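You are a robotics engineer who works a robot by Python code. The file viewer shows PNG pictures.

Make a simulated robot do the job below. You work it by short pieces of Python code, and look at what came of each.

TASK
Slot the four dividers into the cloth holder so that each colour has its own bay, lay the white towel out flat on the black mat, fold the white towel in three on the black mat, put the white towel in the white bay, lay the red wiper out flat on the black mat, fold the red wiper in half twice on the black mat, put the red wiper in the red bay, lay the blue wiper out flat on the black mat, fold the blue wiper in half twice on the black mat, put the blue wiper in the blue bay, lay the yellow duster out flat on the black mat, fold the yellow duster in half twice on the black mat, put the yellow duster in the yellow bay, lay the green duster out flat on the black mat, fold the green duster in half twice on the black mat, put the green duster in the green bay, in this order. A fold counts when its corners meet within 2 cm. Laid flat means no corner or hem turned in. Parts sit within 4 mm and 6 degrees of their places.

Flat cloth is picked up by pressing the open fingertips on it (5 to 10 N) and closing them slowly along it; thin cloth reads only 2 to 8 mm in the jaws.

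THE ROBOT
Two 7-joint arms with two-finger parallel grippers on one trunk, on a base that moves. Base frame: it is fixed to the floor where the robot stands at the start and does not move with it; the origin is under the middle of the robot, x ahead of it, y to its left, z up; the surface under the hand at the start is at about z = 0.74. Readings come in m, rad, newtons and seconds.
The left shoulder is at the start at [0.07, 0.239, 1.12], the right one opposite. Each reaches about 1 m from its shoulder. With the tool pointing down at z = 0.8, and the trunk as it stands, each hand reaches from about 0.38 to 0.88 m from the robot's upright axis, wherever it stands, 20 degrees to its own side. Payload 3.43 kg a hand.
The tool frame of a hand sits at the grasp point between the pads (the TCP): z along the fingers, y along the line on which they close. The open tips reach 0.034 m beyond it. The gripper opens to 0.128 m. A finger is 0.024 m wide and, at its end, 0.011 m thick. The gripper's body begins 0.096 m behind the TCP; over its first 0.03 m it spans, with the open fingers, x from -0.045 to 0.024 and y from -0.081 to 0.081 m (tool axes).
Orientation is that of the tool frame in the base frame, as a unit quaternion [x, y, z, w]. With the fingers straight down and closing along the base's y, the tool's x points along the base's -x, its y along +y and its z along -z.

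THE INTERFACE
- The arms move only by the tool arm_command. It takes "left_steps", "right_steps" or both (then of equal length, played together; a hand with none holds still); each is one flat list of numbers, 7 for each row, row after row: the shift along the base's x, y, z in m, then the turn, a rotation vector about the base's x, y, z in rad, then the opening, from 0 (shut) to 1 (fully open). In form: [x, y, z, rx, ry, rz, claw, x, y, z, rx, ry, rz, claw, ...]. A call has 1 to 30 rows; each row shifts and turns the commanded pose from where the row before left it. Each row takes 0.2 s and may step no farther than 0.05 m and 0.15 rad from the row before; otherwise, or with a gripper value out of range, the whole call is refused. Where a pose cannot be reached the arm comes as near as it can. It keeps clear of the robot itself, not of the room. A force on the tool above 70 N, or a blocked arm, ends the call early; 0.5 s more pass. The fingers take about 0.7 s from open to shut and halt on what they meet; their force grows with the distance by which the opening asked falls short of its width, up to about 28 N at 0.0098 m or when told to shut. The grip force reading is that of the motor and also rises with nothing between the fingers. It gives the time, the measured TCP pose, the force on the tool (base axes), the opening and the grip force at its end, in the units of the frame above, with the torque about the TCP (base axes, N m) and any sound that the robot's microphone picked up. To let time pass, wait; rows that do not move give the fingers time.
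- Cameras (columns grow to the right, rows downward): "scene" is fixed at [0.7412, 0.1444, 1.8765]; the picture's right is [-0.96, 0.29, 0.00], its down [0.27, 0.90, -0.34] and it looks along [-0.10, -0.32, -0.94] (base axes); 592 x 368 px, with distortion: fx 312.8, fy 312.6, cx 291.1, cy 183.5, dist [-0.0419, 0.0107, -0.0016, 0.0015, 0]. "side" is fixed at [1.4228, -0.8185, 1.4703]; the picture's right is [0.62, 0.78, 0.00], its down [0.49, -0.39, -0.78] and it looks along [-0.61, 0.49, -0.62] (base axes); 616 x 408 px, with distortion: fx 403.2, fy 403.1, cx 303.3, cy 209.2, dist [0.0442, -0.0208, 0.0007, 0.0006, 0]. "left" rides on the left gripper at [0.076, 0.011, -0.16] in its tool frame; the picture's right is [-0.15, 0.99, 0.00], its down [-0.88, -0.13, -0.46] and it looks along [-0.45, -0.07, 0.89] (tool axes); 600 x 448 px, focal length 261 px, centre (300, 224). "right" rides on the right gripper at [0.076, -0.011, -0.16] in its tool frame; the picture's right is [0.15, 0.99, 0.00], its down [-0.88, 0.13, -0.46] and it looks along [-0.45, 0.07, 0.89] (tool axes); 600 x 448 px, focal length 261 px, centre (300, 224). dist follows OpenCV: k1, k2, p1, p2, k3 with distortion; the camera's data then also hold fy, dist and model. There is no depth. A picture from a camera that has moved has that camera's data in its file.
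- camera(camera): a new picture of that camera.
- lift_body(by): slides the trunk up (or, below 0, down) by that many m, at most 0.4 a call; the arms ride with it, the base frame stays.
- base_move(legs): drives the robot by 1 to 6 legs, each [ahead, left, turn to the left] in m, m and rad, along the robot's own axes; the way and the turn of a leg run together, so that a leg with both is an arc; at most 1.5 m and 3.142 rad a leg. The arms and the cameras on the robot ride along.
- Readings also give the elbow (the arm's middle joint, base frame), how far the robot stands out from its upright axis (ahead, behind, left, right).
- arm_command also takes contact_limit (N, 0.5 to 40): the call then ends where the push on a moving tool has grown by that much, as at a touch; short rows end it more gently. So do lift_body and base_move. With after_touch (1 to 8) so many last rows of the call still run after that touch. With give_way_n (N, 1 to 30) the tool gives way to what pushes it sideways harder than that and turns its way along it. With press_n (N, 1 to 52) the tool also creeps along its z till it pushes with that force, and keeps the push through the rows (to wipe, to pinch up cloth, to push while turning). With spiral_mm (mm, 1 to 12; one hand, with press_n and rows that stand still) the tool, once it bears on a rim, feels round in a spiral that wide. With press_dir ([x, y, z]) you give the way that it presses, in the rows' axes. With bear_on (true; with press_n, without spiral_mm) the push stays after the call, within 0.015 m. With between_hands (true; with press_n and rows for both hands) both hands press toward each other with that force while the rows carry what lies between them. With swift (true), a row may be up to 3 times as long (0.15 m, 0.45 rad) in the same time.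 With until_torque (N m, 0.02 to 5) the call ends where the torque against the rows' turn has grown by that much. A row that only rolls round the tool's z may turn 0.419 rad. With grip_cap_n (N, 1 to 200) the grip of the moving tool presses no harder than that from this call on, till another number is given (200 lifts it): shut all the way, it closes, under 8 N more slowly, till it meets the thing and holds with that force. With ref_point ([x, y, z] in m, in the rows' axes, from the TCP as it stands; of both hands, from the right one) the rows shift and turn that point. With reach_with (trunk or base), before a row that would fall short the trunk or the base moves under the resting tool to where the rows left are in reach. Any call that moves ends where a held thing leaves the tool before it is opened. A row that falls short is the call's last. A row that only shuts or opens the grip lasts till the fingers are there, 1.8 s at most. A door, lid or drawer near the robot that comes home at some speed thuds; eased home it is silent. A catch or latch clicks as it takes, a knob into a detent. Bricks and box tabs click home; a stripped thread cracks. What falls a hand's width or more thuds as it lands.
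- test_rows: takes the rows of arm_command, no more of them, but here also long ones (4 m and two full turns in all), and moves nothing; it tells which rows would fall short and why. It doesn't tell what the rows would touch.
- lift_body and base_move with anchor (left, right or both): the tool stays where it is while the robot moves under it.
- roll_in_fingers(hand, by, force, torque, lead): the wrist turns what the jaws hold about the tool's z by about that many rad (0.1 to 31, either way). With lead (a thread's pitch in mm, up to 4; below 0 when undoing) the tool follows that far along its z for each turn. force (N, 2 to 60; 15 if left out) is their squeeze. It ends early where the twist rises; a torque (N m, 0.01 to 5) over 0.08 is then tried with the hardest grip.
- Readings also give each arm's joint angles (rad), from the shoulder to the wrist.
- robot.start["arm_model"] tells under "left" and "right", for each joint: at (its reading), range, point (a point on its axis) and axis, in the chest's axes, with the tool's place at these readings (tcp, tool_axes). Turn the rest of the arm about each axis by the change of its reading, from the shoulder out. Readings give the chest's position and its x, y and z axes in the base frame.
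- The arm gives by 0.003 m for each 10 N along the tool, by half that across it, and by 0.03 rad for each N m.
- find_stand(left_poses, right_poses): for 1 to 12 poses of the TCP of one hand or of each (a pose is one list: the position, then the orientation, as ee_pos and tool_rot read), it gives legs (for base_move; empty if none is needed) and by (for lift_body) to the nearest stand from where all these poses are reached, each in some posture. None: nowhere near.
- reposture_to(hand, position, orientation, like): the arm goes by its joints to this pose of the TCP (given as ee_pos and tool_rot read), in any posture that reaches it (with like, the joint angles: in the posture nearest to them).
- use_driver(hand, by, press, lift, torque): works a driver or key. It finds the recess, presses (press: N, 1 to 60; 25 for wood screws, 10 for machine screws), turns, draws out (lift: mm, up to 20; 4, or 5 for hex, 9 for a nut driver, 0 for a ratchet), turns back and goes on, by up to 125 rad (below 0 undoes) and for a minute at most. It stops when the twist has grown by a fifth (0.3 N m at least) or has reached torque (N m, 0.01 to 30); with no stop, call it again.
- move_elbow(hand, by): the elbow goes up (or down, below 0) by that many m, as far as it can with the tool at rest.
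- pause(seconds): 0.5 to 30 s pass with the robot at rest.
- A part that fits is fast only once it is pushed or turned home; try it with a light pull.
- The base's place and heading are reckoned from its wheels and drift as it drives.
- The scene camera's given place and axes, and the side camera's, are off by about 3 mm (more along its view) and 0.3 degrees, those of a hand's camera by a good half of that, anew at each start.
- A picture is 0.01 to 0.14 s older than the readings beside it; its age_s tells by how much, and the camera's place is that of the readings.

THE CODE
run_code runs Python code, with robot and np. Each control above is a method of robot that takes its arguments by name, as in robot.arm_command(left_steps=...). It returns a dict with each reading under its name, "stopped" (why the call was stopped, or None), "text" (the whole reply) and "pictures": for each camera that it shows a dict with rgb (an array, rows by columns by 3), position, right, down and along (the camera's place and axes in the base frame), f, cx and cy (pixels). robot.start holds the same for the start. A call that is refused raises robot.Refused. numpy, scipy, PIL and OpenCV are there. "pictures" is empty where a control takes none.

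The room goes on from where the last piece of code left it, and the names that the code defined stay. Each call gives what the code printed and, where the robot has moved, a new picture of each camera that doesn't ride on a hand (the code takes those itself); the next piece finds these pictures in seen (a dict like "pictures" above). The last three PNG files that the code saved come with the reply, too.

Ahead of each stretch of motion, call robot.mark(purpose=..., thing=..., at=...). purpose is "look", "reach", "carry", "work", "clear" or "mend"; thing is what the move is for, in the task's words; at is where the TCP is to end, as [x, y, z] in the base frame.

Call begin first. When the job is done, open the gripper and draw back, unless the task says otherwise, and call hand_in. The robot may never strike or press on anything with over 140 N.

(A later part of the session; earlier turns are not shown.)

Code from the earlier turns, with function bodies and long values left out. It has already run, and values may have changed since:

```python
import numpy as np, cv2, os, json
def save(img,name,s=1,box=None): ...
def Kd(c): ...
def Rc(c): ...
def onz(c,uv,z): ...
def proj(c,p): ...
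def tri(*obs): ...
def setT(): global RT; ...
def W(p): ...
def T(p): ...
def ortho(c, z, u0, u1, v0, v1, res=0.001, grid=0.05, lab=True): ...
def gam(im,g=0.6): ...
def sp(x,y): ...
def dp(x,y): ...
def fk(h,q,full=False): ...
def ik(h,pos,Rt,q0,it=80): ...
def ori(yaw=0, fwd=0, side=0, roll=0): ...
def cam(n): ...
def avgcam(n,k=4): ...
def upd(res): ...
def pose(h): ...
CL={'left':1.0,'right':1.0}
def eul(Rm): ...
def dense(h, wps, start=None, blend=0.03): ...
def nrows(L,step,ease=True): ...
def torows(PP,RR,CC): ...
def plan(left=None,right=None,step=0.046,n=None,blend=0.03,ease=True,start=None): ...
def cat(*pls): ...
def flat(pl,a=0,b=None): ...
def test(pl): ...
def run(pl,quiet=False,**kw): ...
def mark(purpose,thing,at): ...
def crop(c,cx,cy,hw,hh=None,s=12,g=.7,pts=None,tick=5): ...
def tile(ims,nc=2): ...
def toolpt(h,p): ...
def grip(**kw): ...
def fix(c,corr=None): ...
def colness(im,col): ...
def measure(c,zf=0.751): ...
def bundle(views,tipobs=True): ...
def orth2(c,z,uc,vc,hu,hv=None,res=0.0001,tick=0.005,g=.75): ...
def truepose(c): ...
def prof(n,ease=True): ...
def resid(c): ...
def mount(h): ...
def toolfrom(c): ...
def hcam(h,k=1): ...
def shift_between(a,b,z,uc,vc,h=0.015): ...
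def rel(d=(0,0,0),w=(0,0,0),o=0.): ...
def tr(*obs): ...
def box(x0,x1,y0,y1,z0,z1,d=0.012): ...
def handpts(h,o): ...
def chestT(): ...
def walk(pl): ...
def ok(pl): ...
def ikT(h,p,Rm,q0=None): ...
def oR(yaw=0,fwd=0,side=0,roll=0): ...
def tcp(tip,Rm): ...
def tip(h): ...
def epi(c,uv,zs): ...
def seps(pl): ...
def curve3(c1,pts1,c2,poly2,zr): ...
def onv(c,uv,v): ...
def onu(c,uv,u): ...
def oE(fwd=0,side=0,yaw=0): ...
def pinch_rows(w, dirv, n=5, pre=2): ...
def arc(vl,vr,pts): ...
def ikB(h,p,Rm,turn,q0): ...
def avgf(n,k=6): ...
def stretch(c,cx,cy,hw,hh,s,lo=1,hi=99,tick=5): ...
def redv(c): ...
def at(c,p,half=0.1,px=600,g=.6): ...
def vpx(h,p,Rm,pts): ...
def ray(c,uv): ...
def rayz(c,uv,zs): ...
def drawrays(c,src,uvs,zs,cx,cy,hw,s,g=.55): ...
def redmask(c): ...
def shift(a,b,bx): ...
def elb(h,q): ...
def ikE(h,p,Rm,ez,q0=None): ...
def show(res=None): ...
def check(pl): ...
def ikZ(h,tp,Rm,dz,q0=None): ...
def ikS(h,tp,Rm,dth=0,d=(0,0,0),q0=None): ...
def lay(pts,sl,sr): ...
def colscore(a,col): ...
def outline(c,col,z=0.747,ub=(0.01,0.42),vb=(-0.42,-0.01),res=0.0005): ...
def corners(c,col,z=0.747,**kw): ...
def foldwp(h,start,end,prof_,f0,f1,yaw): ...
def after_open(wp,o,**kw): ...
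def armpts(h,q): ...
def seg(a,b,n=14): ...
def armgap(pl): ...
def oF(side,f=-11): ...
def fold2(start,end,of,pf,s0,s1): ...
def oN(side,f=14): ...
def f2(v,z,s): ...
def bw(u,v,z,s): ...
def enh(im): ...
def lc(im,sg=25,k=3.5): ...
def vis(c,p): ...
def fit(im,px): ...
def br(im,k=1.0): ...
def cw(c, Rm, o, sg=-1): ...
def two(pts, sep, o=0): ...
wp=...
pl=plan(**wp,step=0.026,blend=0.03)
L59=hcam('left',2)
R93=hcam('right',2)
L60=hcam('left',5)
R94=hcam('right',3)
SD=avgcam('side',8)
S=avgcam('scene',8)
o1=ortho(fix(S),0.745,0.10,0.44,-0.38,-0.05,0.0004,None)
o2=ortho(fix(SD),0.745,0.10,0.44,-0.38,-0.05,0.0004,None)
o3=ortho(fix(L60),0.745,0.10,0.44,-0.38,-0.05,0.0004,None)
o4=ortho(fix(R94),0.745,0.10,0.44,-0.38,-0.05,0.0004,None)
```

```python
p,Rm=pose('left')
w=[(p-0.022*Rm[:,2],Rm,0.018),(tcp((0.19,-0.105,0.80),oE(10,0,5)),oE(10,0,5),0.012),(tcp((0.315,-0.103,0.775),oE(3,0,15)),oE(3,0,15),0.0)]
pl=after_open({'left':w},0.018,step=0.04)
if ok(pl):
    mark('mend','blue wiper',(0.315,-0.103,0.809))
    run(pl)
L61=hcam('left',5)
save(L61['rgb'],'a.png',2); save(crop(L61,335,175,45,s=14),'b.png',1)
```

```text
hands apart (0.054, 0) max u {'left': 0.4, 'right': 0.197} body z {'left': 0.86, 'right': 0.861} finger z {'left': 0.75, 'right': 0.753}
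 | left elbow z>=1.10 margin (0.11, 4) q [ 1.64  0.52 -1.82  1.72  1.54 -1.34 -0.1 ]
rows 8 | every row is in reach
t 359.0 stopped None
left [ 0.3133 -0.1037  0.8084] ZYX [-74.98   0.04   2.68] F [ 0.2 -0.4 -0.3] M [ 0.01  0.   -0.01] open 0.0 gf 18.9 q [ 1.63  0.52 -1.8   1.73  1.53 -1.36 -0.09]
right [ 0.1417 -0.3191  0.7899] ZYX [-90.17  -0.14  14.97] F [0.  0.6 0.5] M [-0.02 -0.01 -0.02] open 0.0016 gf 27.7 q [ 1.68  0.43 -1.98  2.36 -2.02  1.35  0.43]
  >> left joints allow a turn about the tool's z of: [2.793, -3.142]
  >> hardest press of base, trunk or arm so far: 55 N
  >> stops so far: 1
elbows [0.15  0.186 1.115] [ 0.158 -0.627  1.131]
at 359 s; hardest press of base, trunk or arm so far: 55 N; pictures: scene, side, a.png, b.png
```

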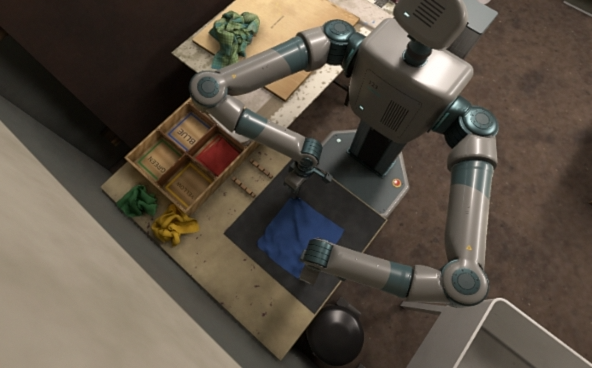

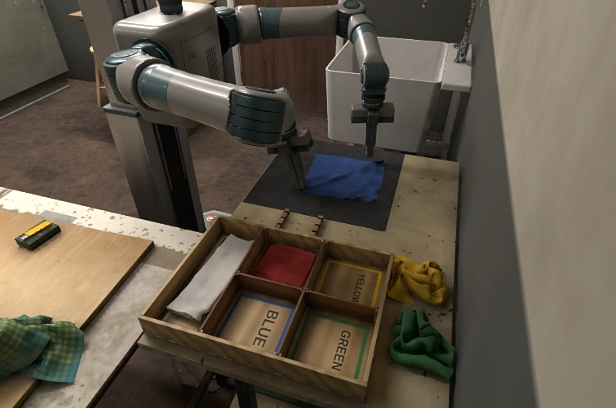

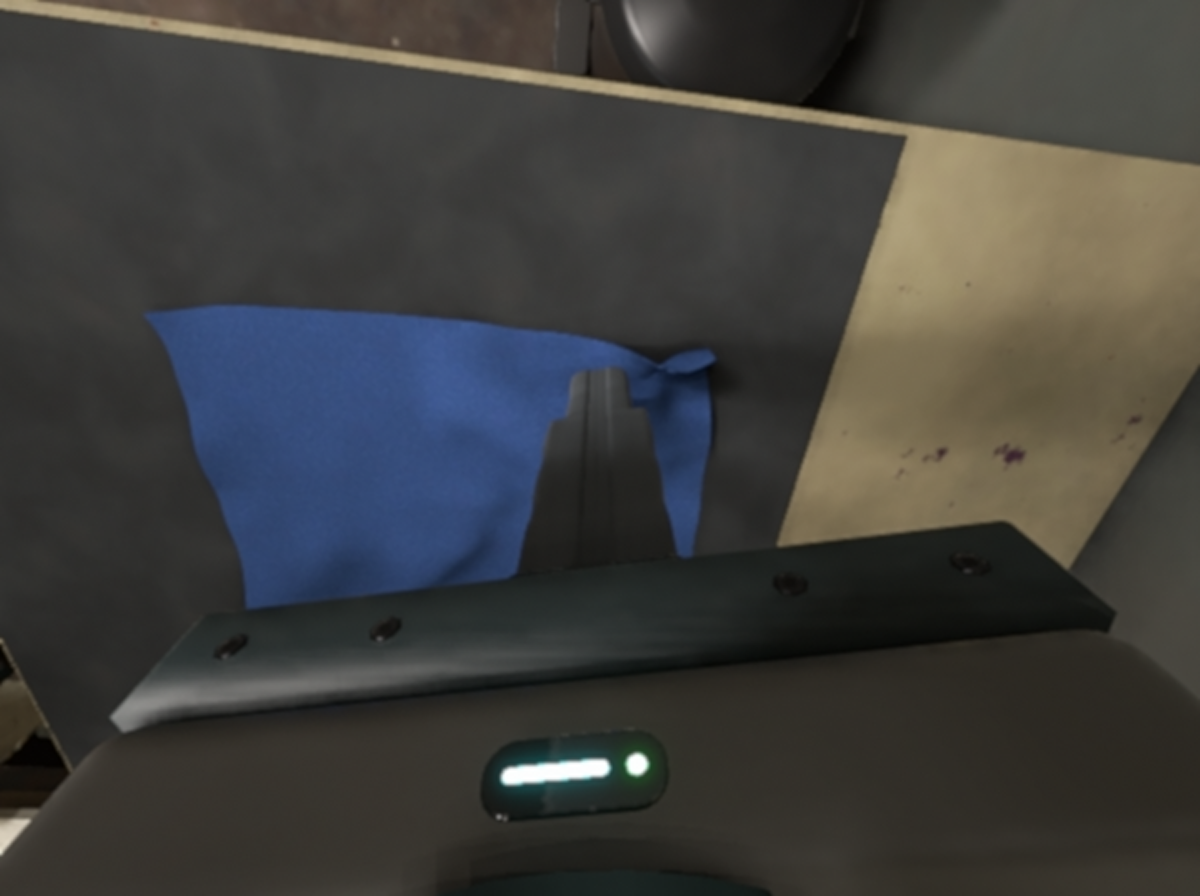

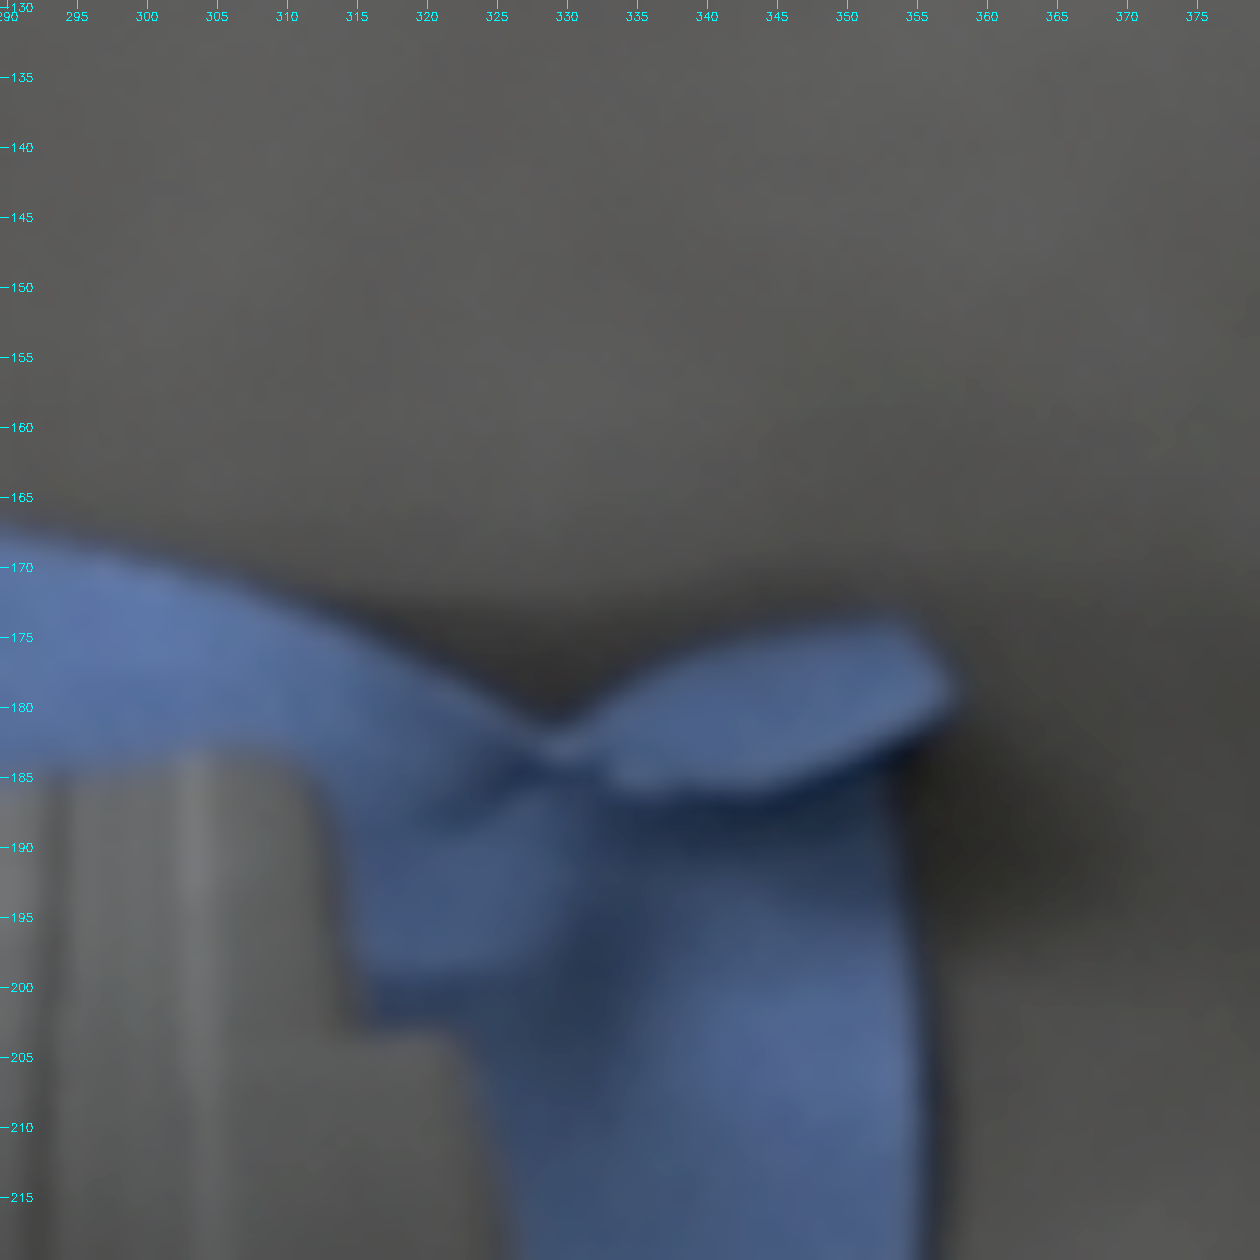

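```python
Rm=oE(20,0,46)
pl=plan(left=[cw((0.318,-0.130,0.762),oE(15,0,38),0.0),cw((0.324,-0.128,0.7475),Rm,0.0)],step=0.03,blend=0.008)
if ok(pl):
    mark('mend','blue wiper',(0.39,-0.06,0.78))
    run(pl,quiet=True)
    d=np.array([0.69,0.72,0])
    rows=[rel(o=0)]*2+[rel(d*0.009,o=0)]*10
    r=run({'left':rows},press_n=2.5,press_dir=[0,0,-1]); print(tip('left'))
L62=hcam('left',5); R95=hcam('right',2)
save(L62['rgb'],'a.png',2); save(crop(L62,275,195,55,s=12),'b.png',1)
```

```text
hands apart (0.067, 9) max u {'left': 0.401, 'right': 0.197} body z {'left': 0.845, 'right': 0.861} finger z {'left': 0.746, 'right': 0.753}
 | left elbow z>=1.11 margin (0.54, 6) q [ 1.61  0.35 -1.9   1.73  1.28 -1.47  0.68]
rows 9 | every row is in reach
t 364.7 stopped None
left [ 0.3826 -0.0642  0.7768] ZYX [-43.98   0.16  20.46] F [-0.5 -1.2  0.3] M [-0.07  0.02  0.  ] open 0.0 gf 19.1 q [ 1.6   0.44 -1.89  1.59  1.25 -1.41  0.47]
right [ 0.1417 -0.3192  0.79  ] ZYX [-90.17  -0.14  14.97] F [-0.4  0.4  0.5] M [-0.    0.01 -0.01] open 0.0016 gf 28.1 q [ 1.67  0.43 -1.98  2.35 -2.02  1.35  0.43]
  >> left joints allow a turn about the tool's z of: [3.491, -2.618]
  >> hardest press of base, trunk or arm so far: 55 N
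  >> stops so far: 1
elbows [0.16  0.155 1.108] [ 0.158 -0.627  1.131]
[ 0.3908 -0.0556  0.7449]
at 365 s; hardest press of base, trunk or arm so far: 55 N; pictures: scene, side, a.png, b.png
```

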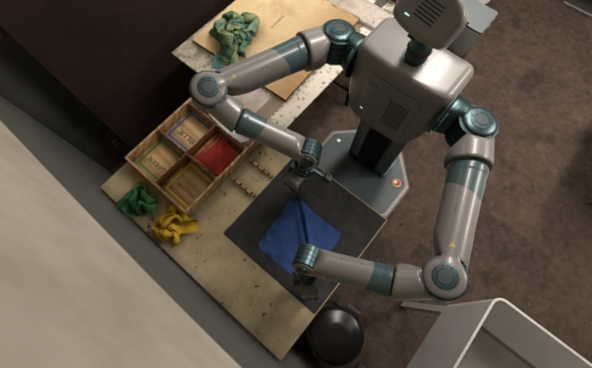

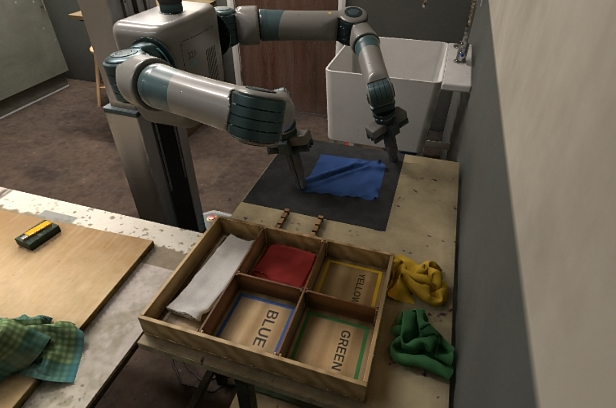

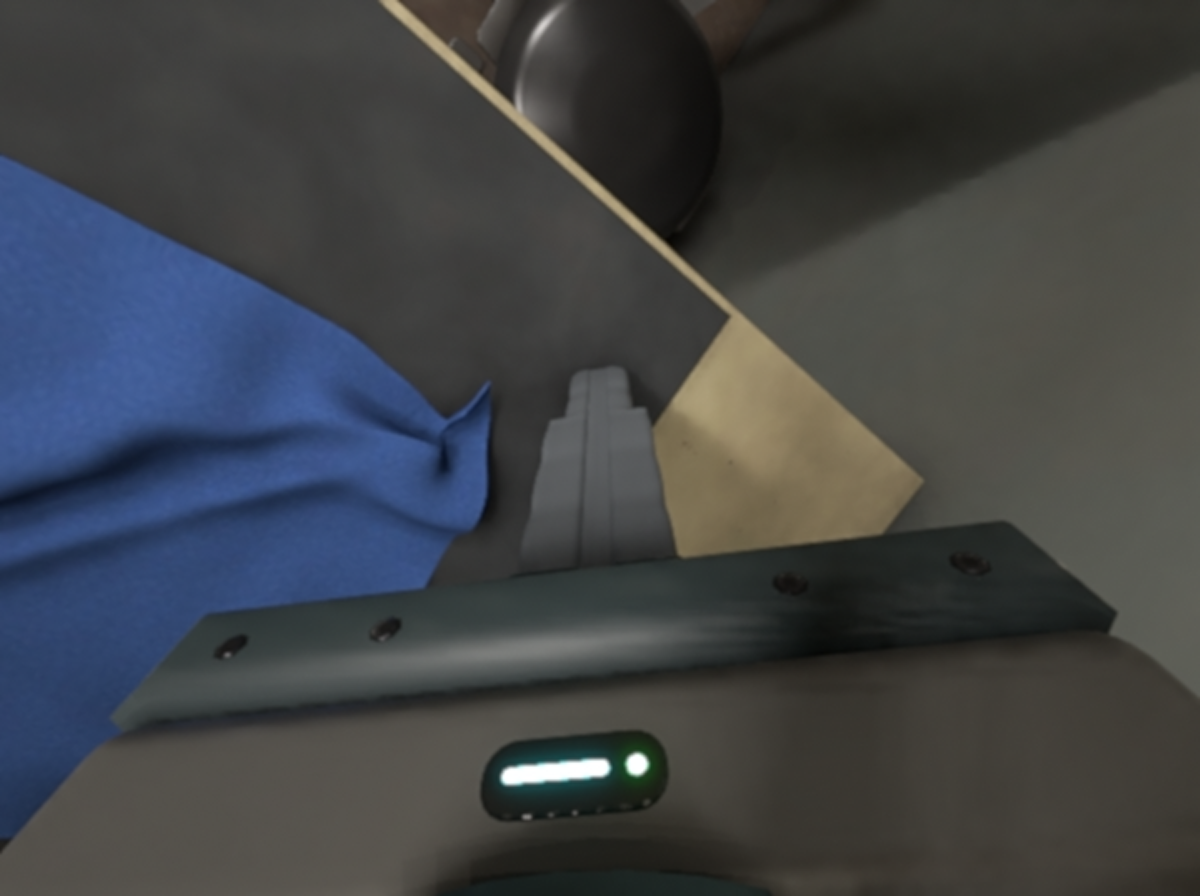

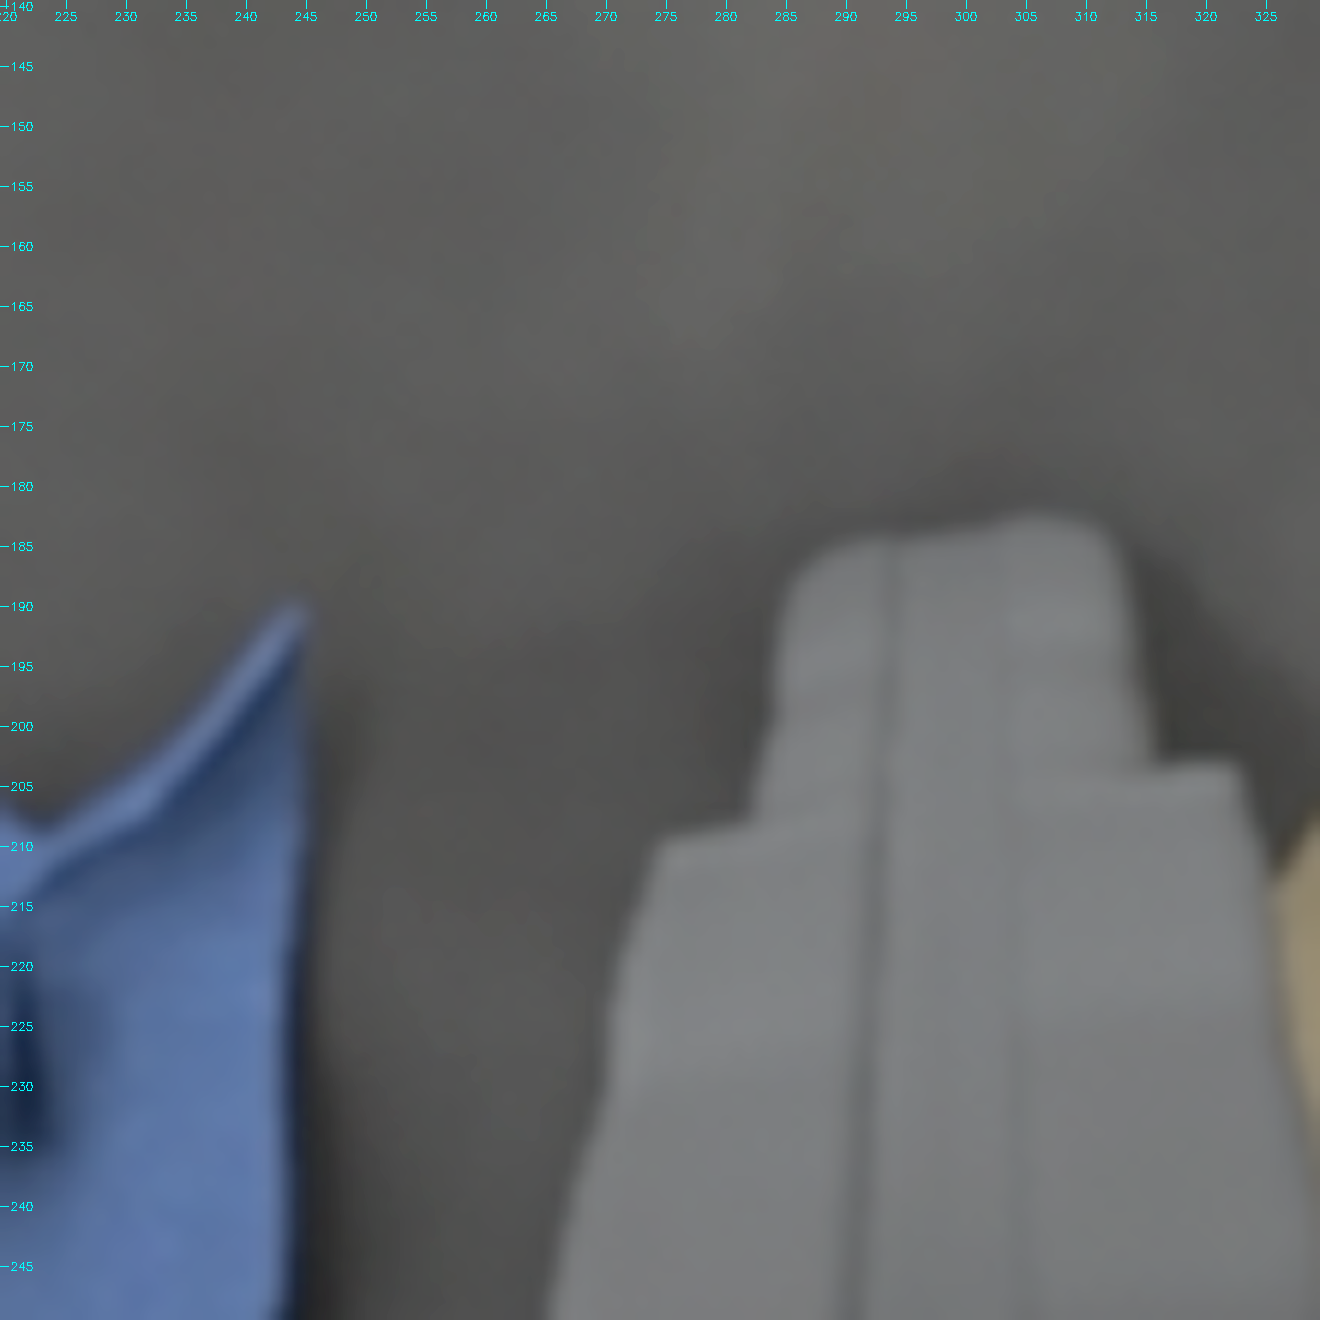

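```python
L63=hcam('left',10); SD=avgcam('side',12); S=avgcam('scene',12)
save(crop(L63,215,225,50,s=16,g=0.8),'a.png',1)
save(np.hstack([crop(SD,378,166,20,s=22),crop(S,303,274,20,s=22)]),'b.png',1)
o1=ortho(fix(S),0.745,0.10,0.44,-0.38,-0.03,0.0004,None); o2=ortho(fix(SD),0.745,0.10,0.44,-0.38,-0.03,0.0004,None); o3=ortho(fix(L63),0.745,0.10,0.44,-0.38,-0.03,0.0004,None); o4=ortho(fix(R95),0.745,0.10,0.44,-0.38,-0.03,0.0004,None)
save(gam(np.vstack([np.hstack([o1,o2]),np.hstack([o3,o4])]),0.7),'c.png',1)
```

```text
at 365 s; hardest press of base, trunk or arm so far: 55 N; pictures: a.png, b.png, c.png
```

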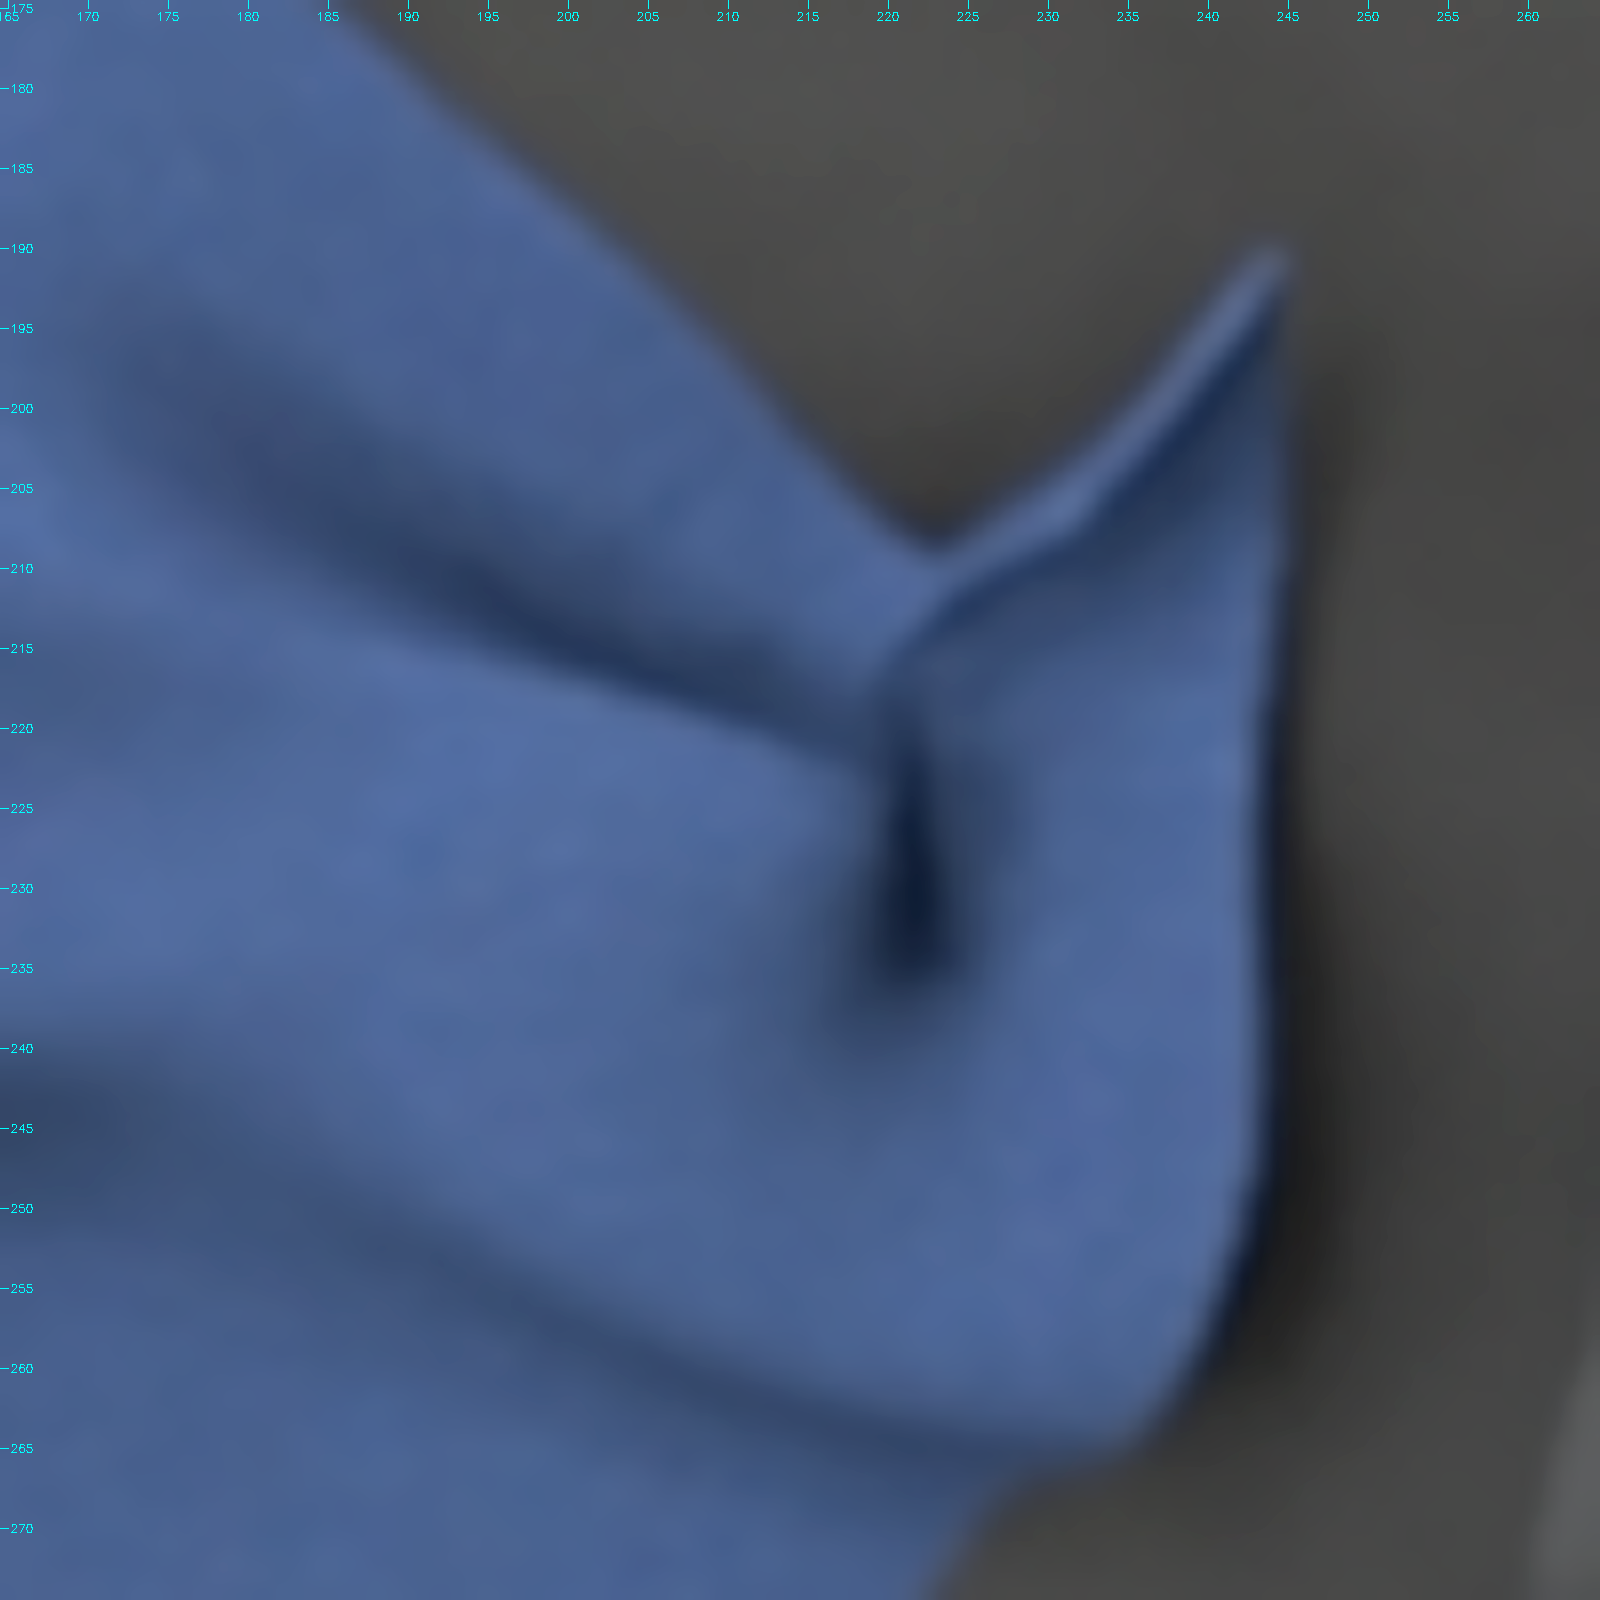

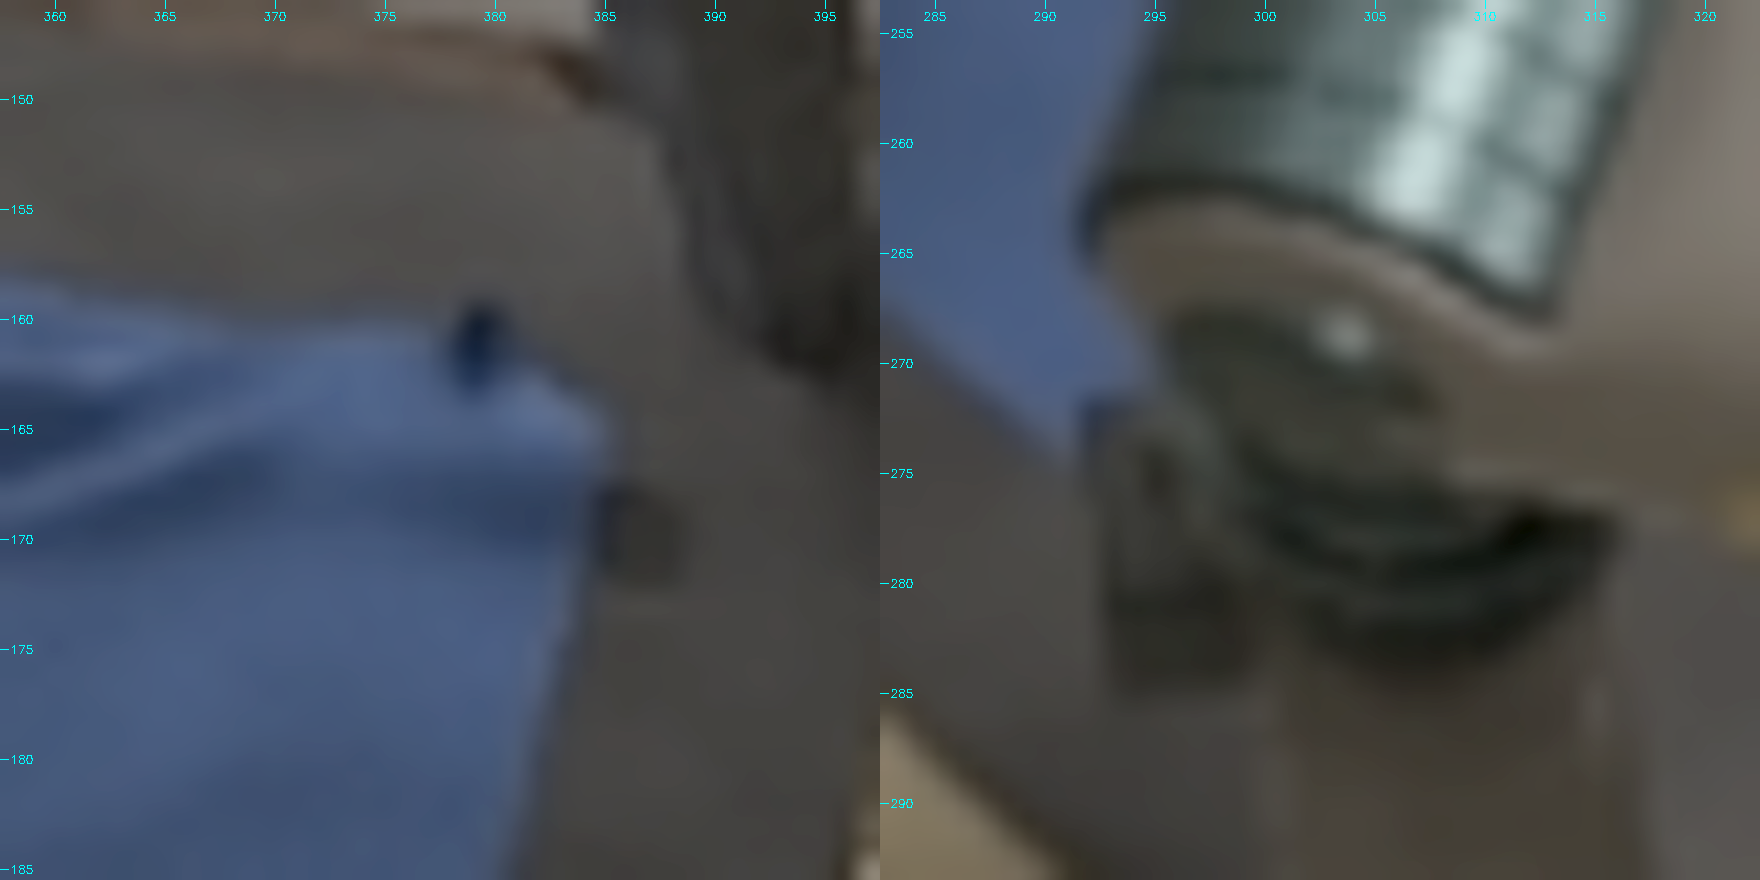

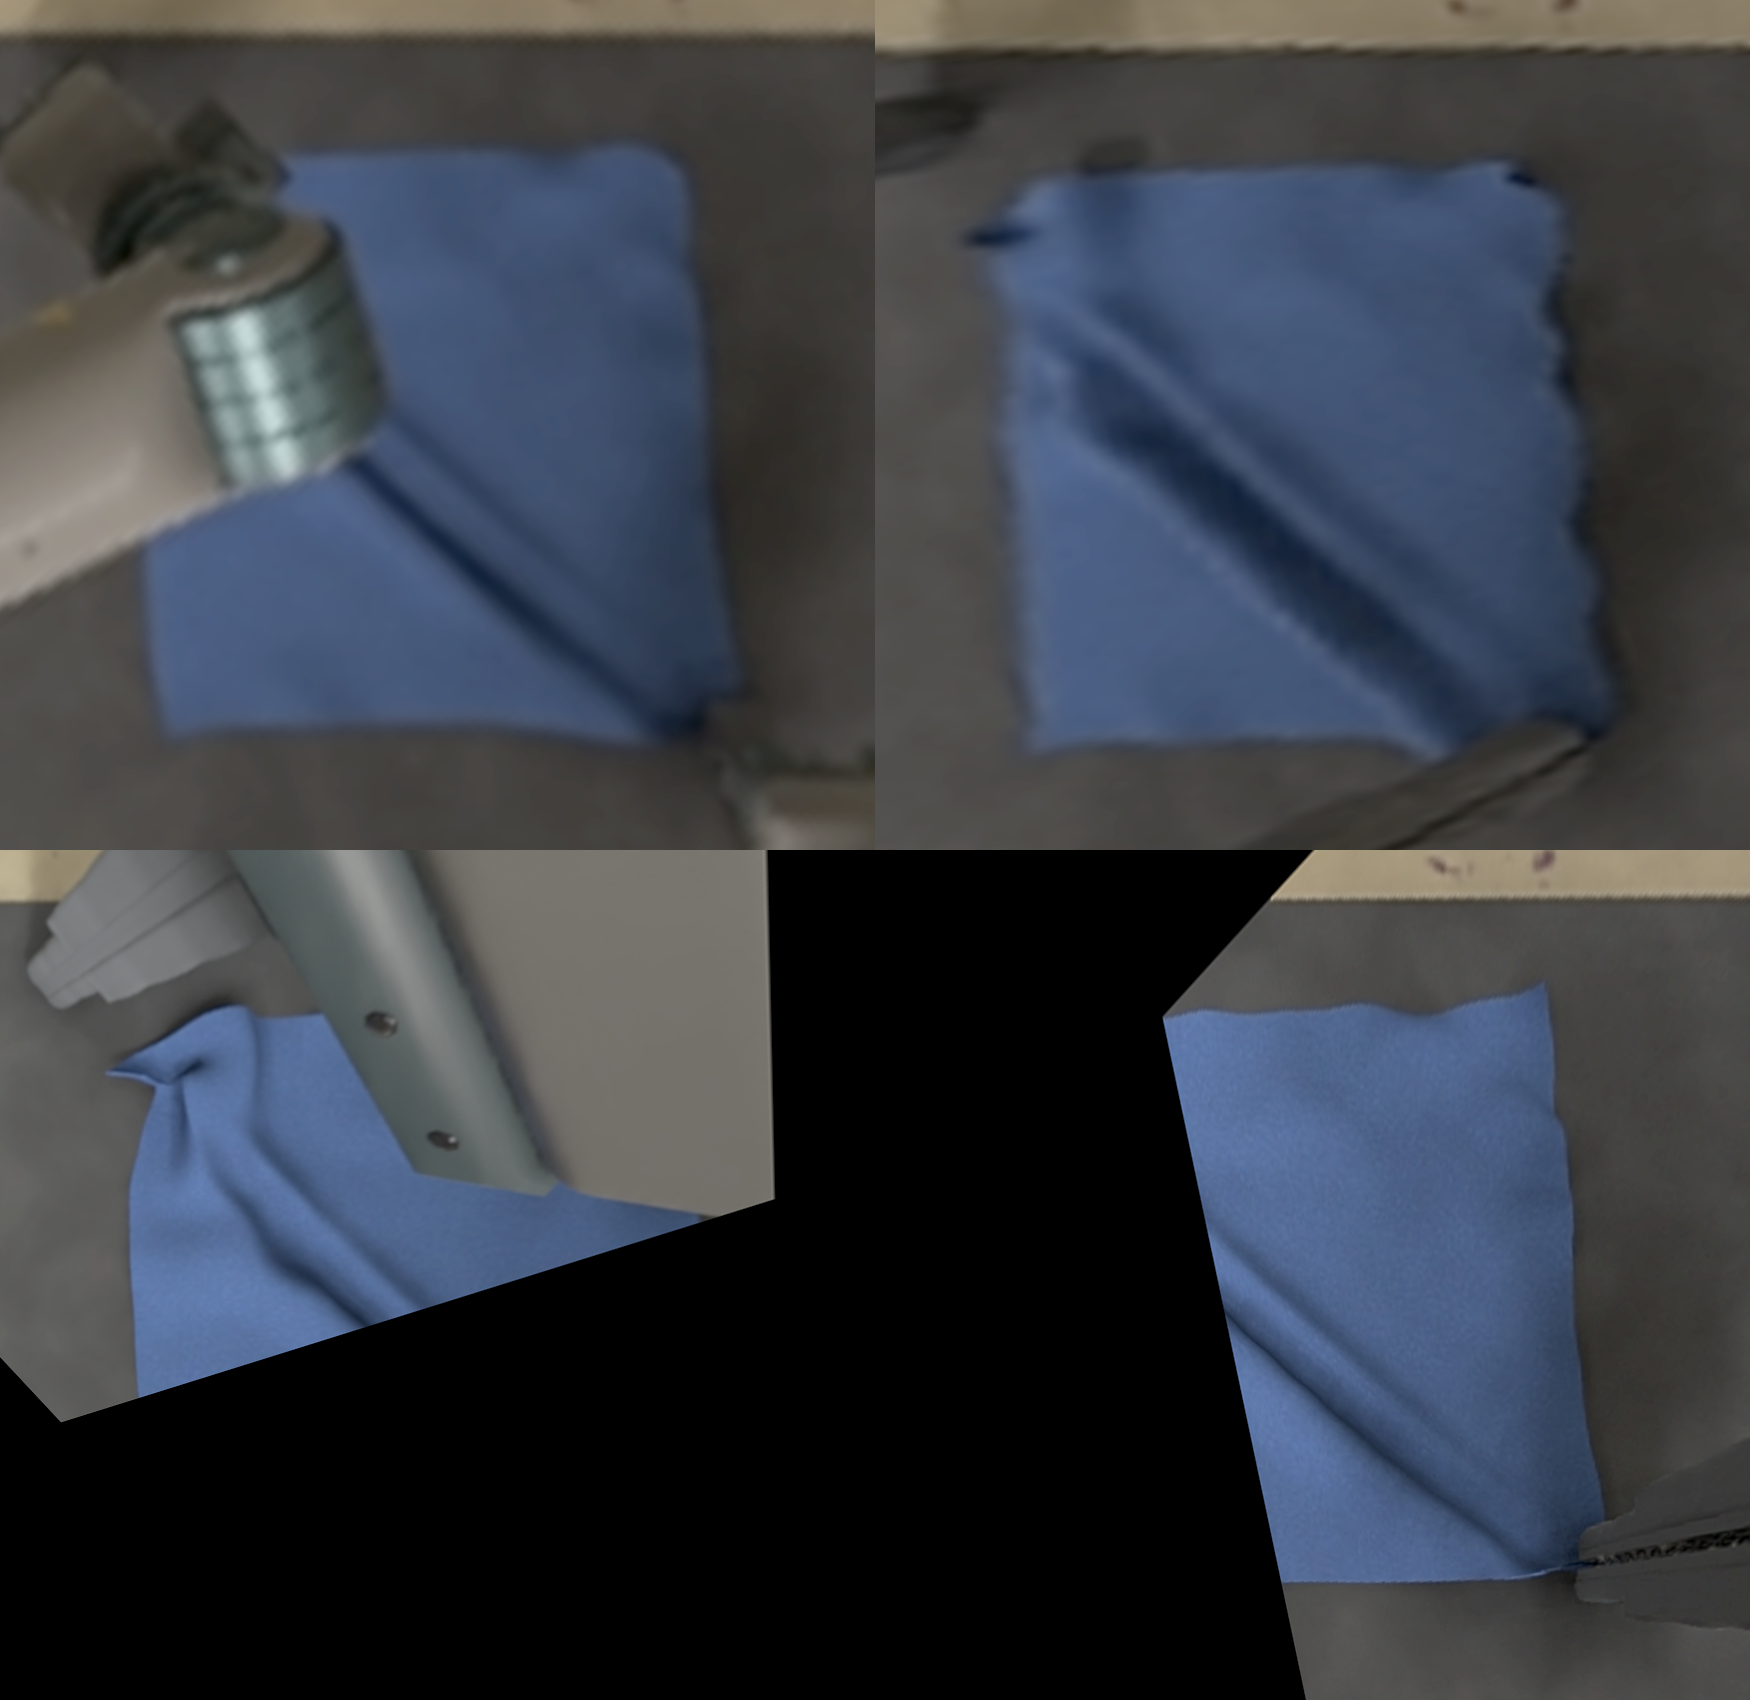

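```python
print('tip',tr((L63,(244,190.5)),(SD,(379.7,159.5))))
for z in (0.745,0.75,0.755,0.76): print(z,[T(onz(fix(L63),uv,z)) for uv in ((244,190.5),(231,206),(222,211),(243.5,225),(242,252),(205,193))])
print('A',T(onz(fix(S),proj(fix(S),W((0.145,-0.097,0.745))),0.745)))
C=corners(S,'blue',0.745); print(C)
```

```text
tip (array([ 0.3475, -0.0723,  0.7489]), [3.13, 0.64])
0.745 [array([ 0.3508, -0.0725,  0.745 ]), array([ 0.349 , -0.0871,  0.745 ]), array([ 0.3455, -0.0936,  0.745 ]), array([ 0.3649, -0.0956,  0.745 ]), array([ 0.3762, -0.1158,  0.745 ]), array([ 0.329 , -0.0878,  0.745 ])]
0.75 [array([ 0.3494, -0.0717,  0.75  ]), array([ 0.3476, -0.086 ,  0.75  ]), array([ 0.3442, -0.0922,  0.75  ]), array([ 0.3631, -0.0942,  0.75  ]), array([ 0.3741, -0.1139,  0.75  ]), array([ 0.3282, -0.0866,  0.75  ])]
0.755 [array([ 0.348 , -0.0709,  0.755 ]), array([ 0.3463, -0.0848,  0.755 ]), array([ 0.3429, -0.0909,  0.755 ]), array([ 0.3613, -0.0928,  0.755 ]), array([ 0.372 , -0.1119,  0.755 ]), array([ 0.3274, -0.0854,  0.755 ])]
0.76 [array([ 0.3466, -0.0702,  0.76  ]), array([ 0.3449, -0.0836,  0.76  ]), array([ 0.3417, -0.0896,  0.76  ]), array([ 0.3595, -0.0914,  0.76  ]), array([ 0.3699, -0.11  ,  0.76  ]), array([ 0.3265, -0.0842,  0.76  ])]
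A [ 0.145 -0.097  0.745]
{'NL': array([ 0.1465, -0.098 ]), 'NR': array([ 0.1675, -0.3205]), 'FL': array([ 0.377, -0.145]), 'FR': array([ 0.3765, -0.298 ])}
at 365 s; hardest press of base, trunk or arm so far: 55 N; pictures: none, as the robot has not moved
```

```python
p,Rm=pose('right')
Ra=oR(2,14,0)
wr=[(p-0.022*Rm[:,2],Rm,0.018),(tcp((0.145,-0.27,0.81),ori(0,12,0,-115)),ori(0,12,0,-115),0.028),(tcp((0.155,-0.112,0.79),Ra),Ra,0.030)]
pL,RL=pose('left')
Rf=oE(0,0,8)
wl=[(tcp((0.385,-0.055,0.775),oE(14,0,38)),oE(14,0,38),0.01),(tcp((0.353,-0.075,0.778),Rf),Rf,0.032)]
CLs=dict(CL); CL['right']=0.018/0.128
pl=plan(left=wl,right=wr,step=0.04); CL.update(CLs)
pl=cat({'right':[rel(o=0.018)],'left':[rel(o=0)]},pl)
print(armgap(pl))
good=ok(pl)
print(ikS('right',(0.161,-0.106,0.744),oR(2,0,-2)))
```

```text
[0.303 0.303 0.306 0.306 0.303 0.299 0.292 0.285 0.279 0.272 0.265 0.259 0.254 0.247 0.24  0.235 0.232]
hands apart (0.063, 16) max u {'left': 0.451, 'right': 0.208} body z {'left': 0.838, 'right': 0.861} finger z {'left': 0.74, 'right': 0.751}
 | right elbow z>=1.10 margin (0.16, 4) q [ 1.57 -0.02 -1.71  1.94 -1.85  1.53  1.94] | left elbow z>=1.10 margin (0.6, 6) q [ 1.61  0.52 -1.78  1.53  1.61 -1.38 -0.42]
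rows 16 | every row is in reach
(array([ 1.47, -0.03, -1.7 ,  1.7 , -1.69,  1.49,  1.7 ]), 0.0, array([ 0.18, -0.43,  1.06]))
at 365 s; hardest press of base, trunk or arm so far: 55 N; pictures: scene, side
```

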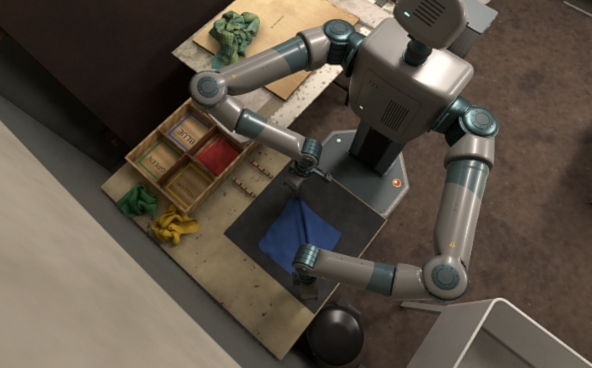

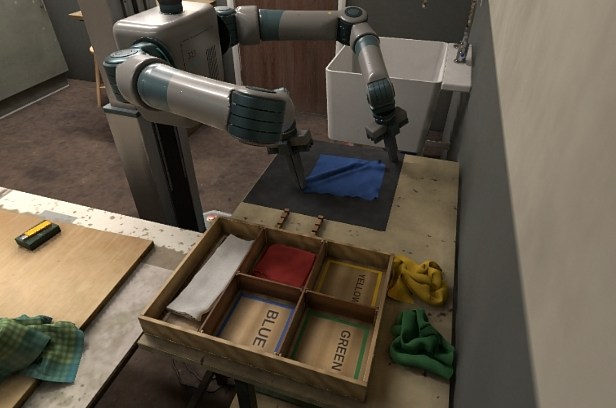

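```python
mark('mend','blue wiper',(0.353,-0.075,0.812))
run(pl)
L64=hcam('left',4); R96=hcam('right',3)
save(R96['rgb'],'a.png',2); save(np.hstack([crop(L64,305,185,45,s=10),crop(R96,305,75,45,s=10)]),'b.png',1)
print(proj(fix(R96),W((0.349,-0.072,0.75))))
```

```text
t 369.5 stopped None
left [ 0.3539 -0.0751  0.8133] ZYX [-81.81   0.01  -0.26] F [0.6 0.7 0.1] M [-0.01 -0.    0.01] open 0.0314 gf 0.1 q [ 1.61  0.52 -1.78  1.54  1.61 -1.39 -0.41]
right [ 0.1451 -0.1098  0.8218] ZYX [-177.72   13.95    0.15] F [-0.1 -0.7 -0.3] M [-0.01  0.02  0.  ] open 0.0295 gf 0.1 q [ 1.57 -0.03 -1.71  1.96 -1.86  1.53  1.96]
  >> left joints allow a turn about the tool's z of: [2.443, -3.316]
  >> right joints allow a turn about the tool's z of: [1.222, -4.887]
  >> hardest press of base, trunk or arm so far: 55 N
  >> stops so far: 1
elbows [0.151 0.187 1.112] [ 0.187 -0.431  1.098]
[295.5505 -68.9766]
at 370 s; hardest press of base, trunk or arm so far: 55 N; pictures: scene, side, a.png, b.png
```

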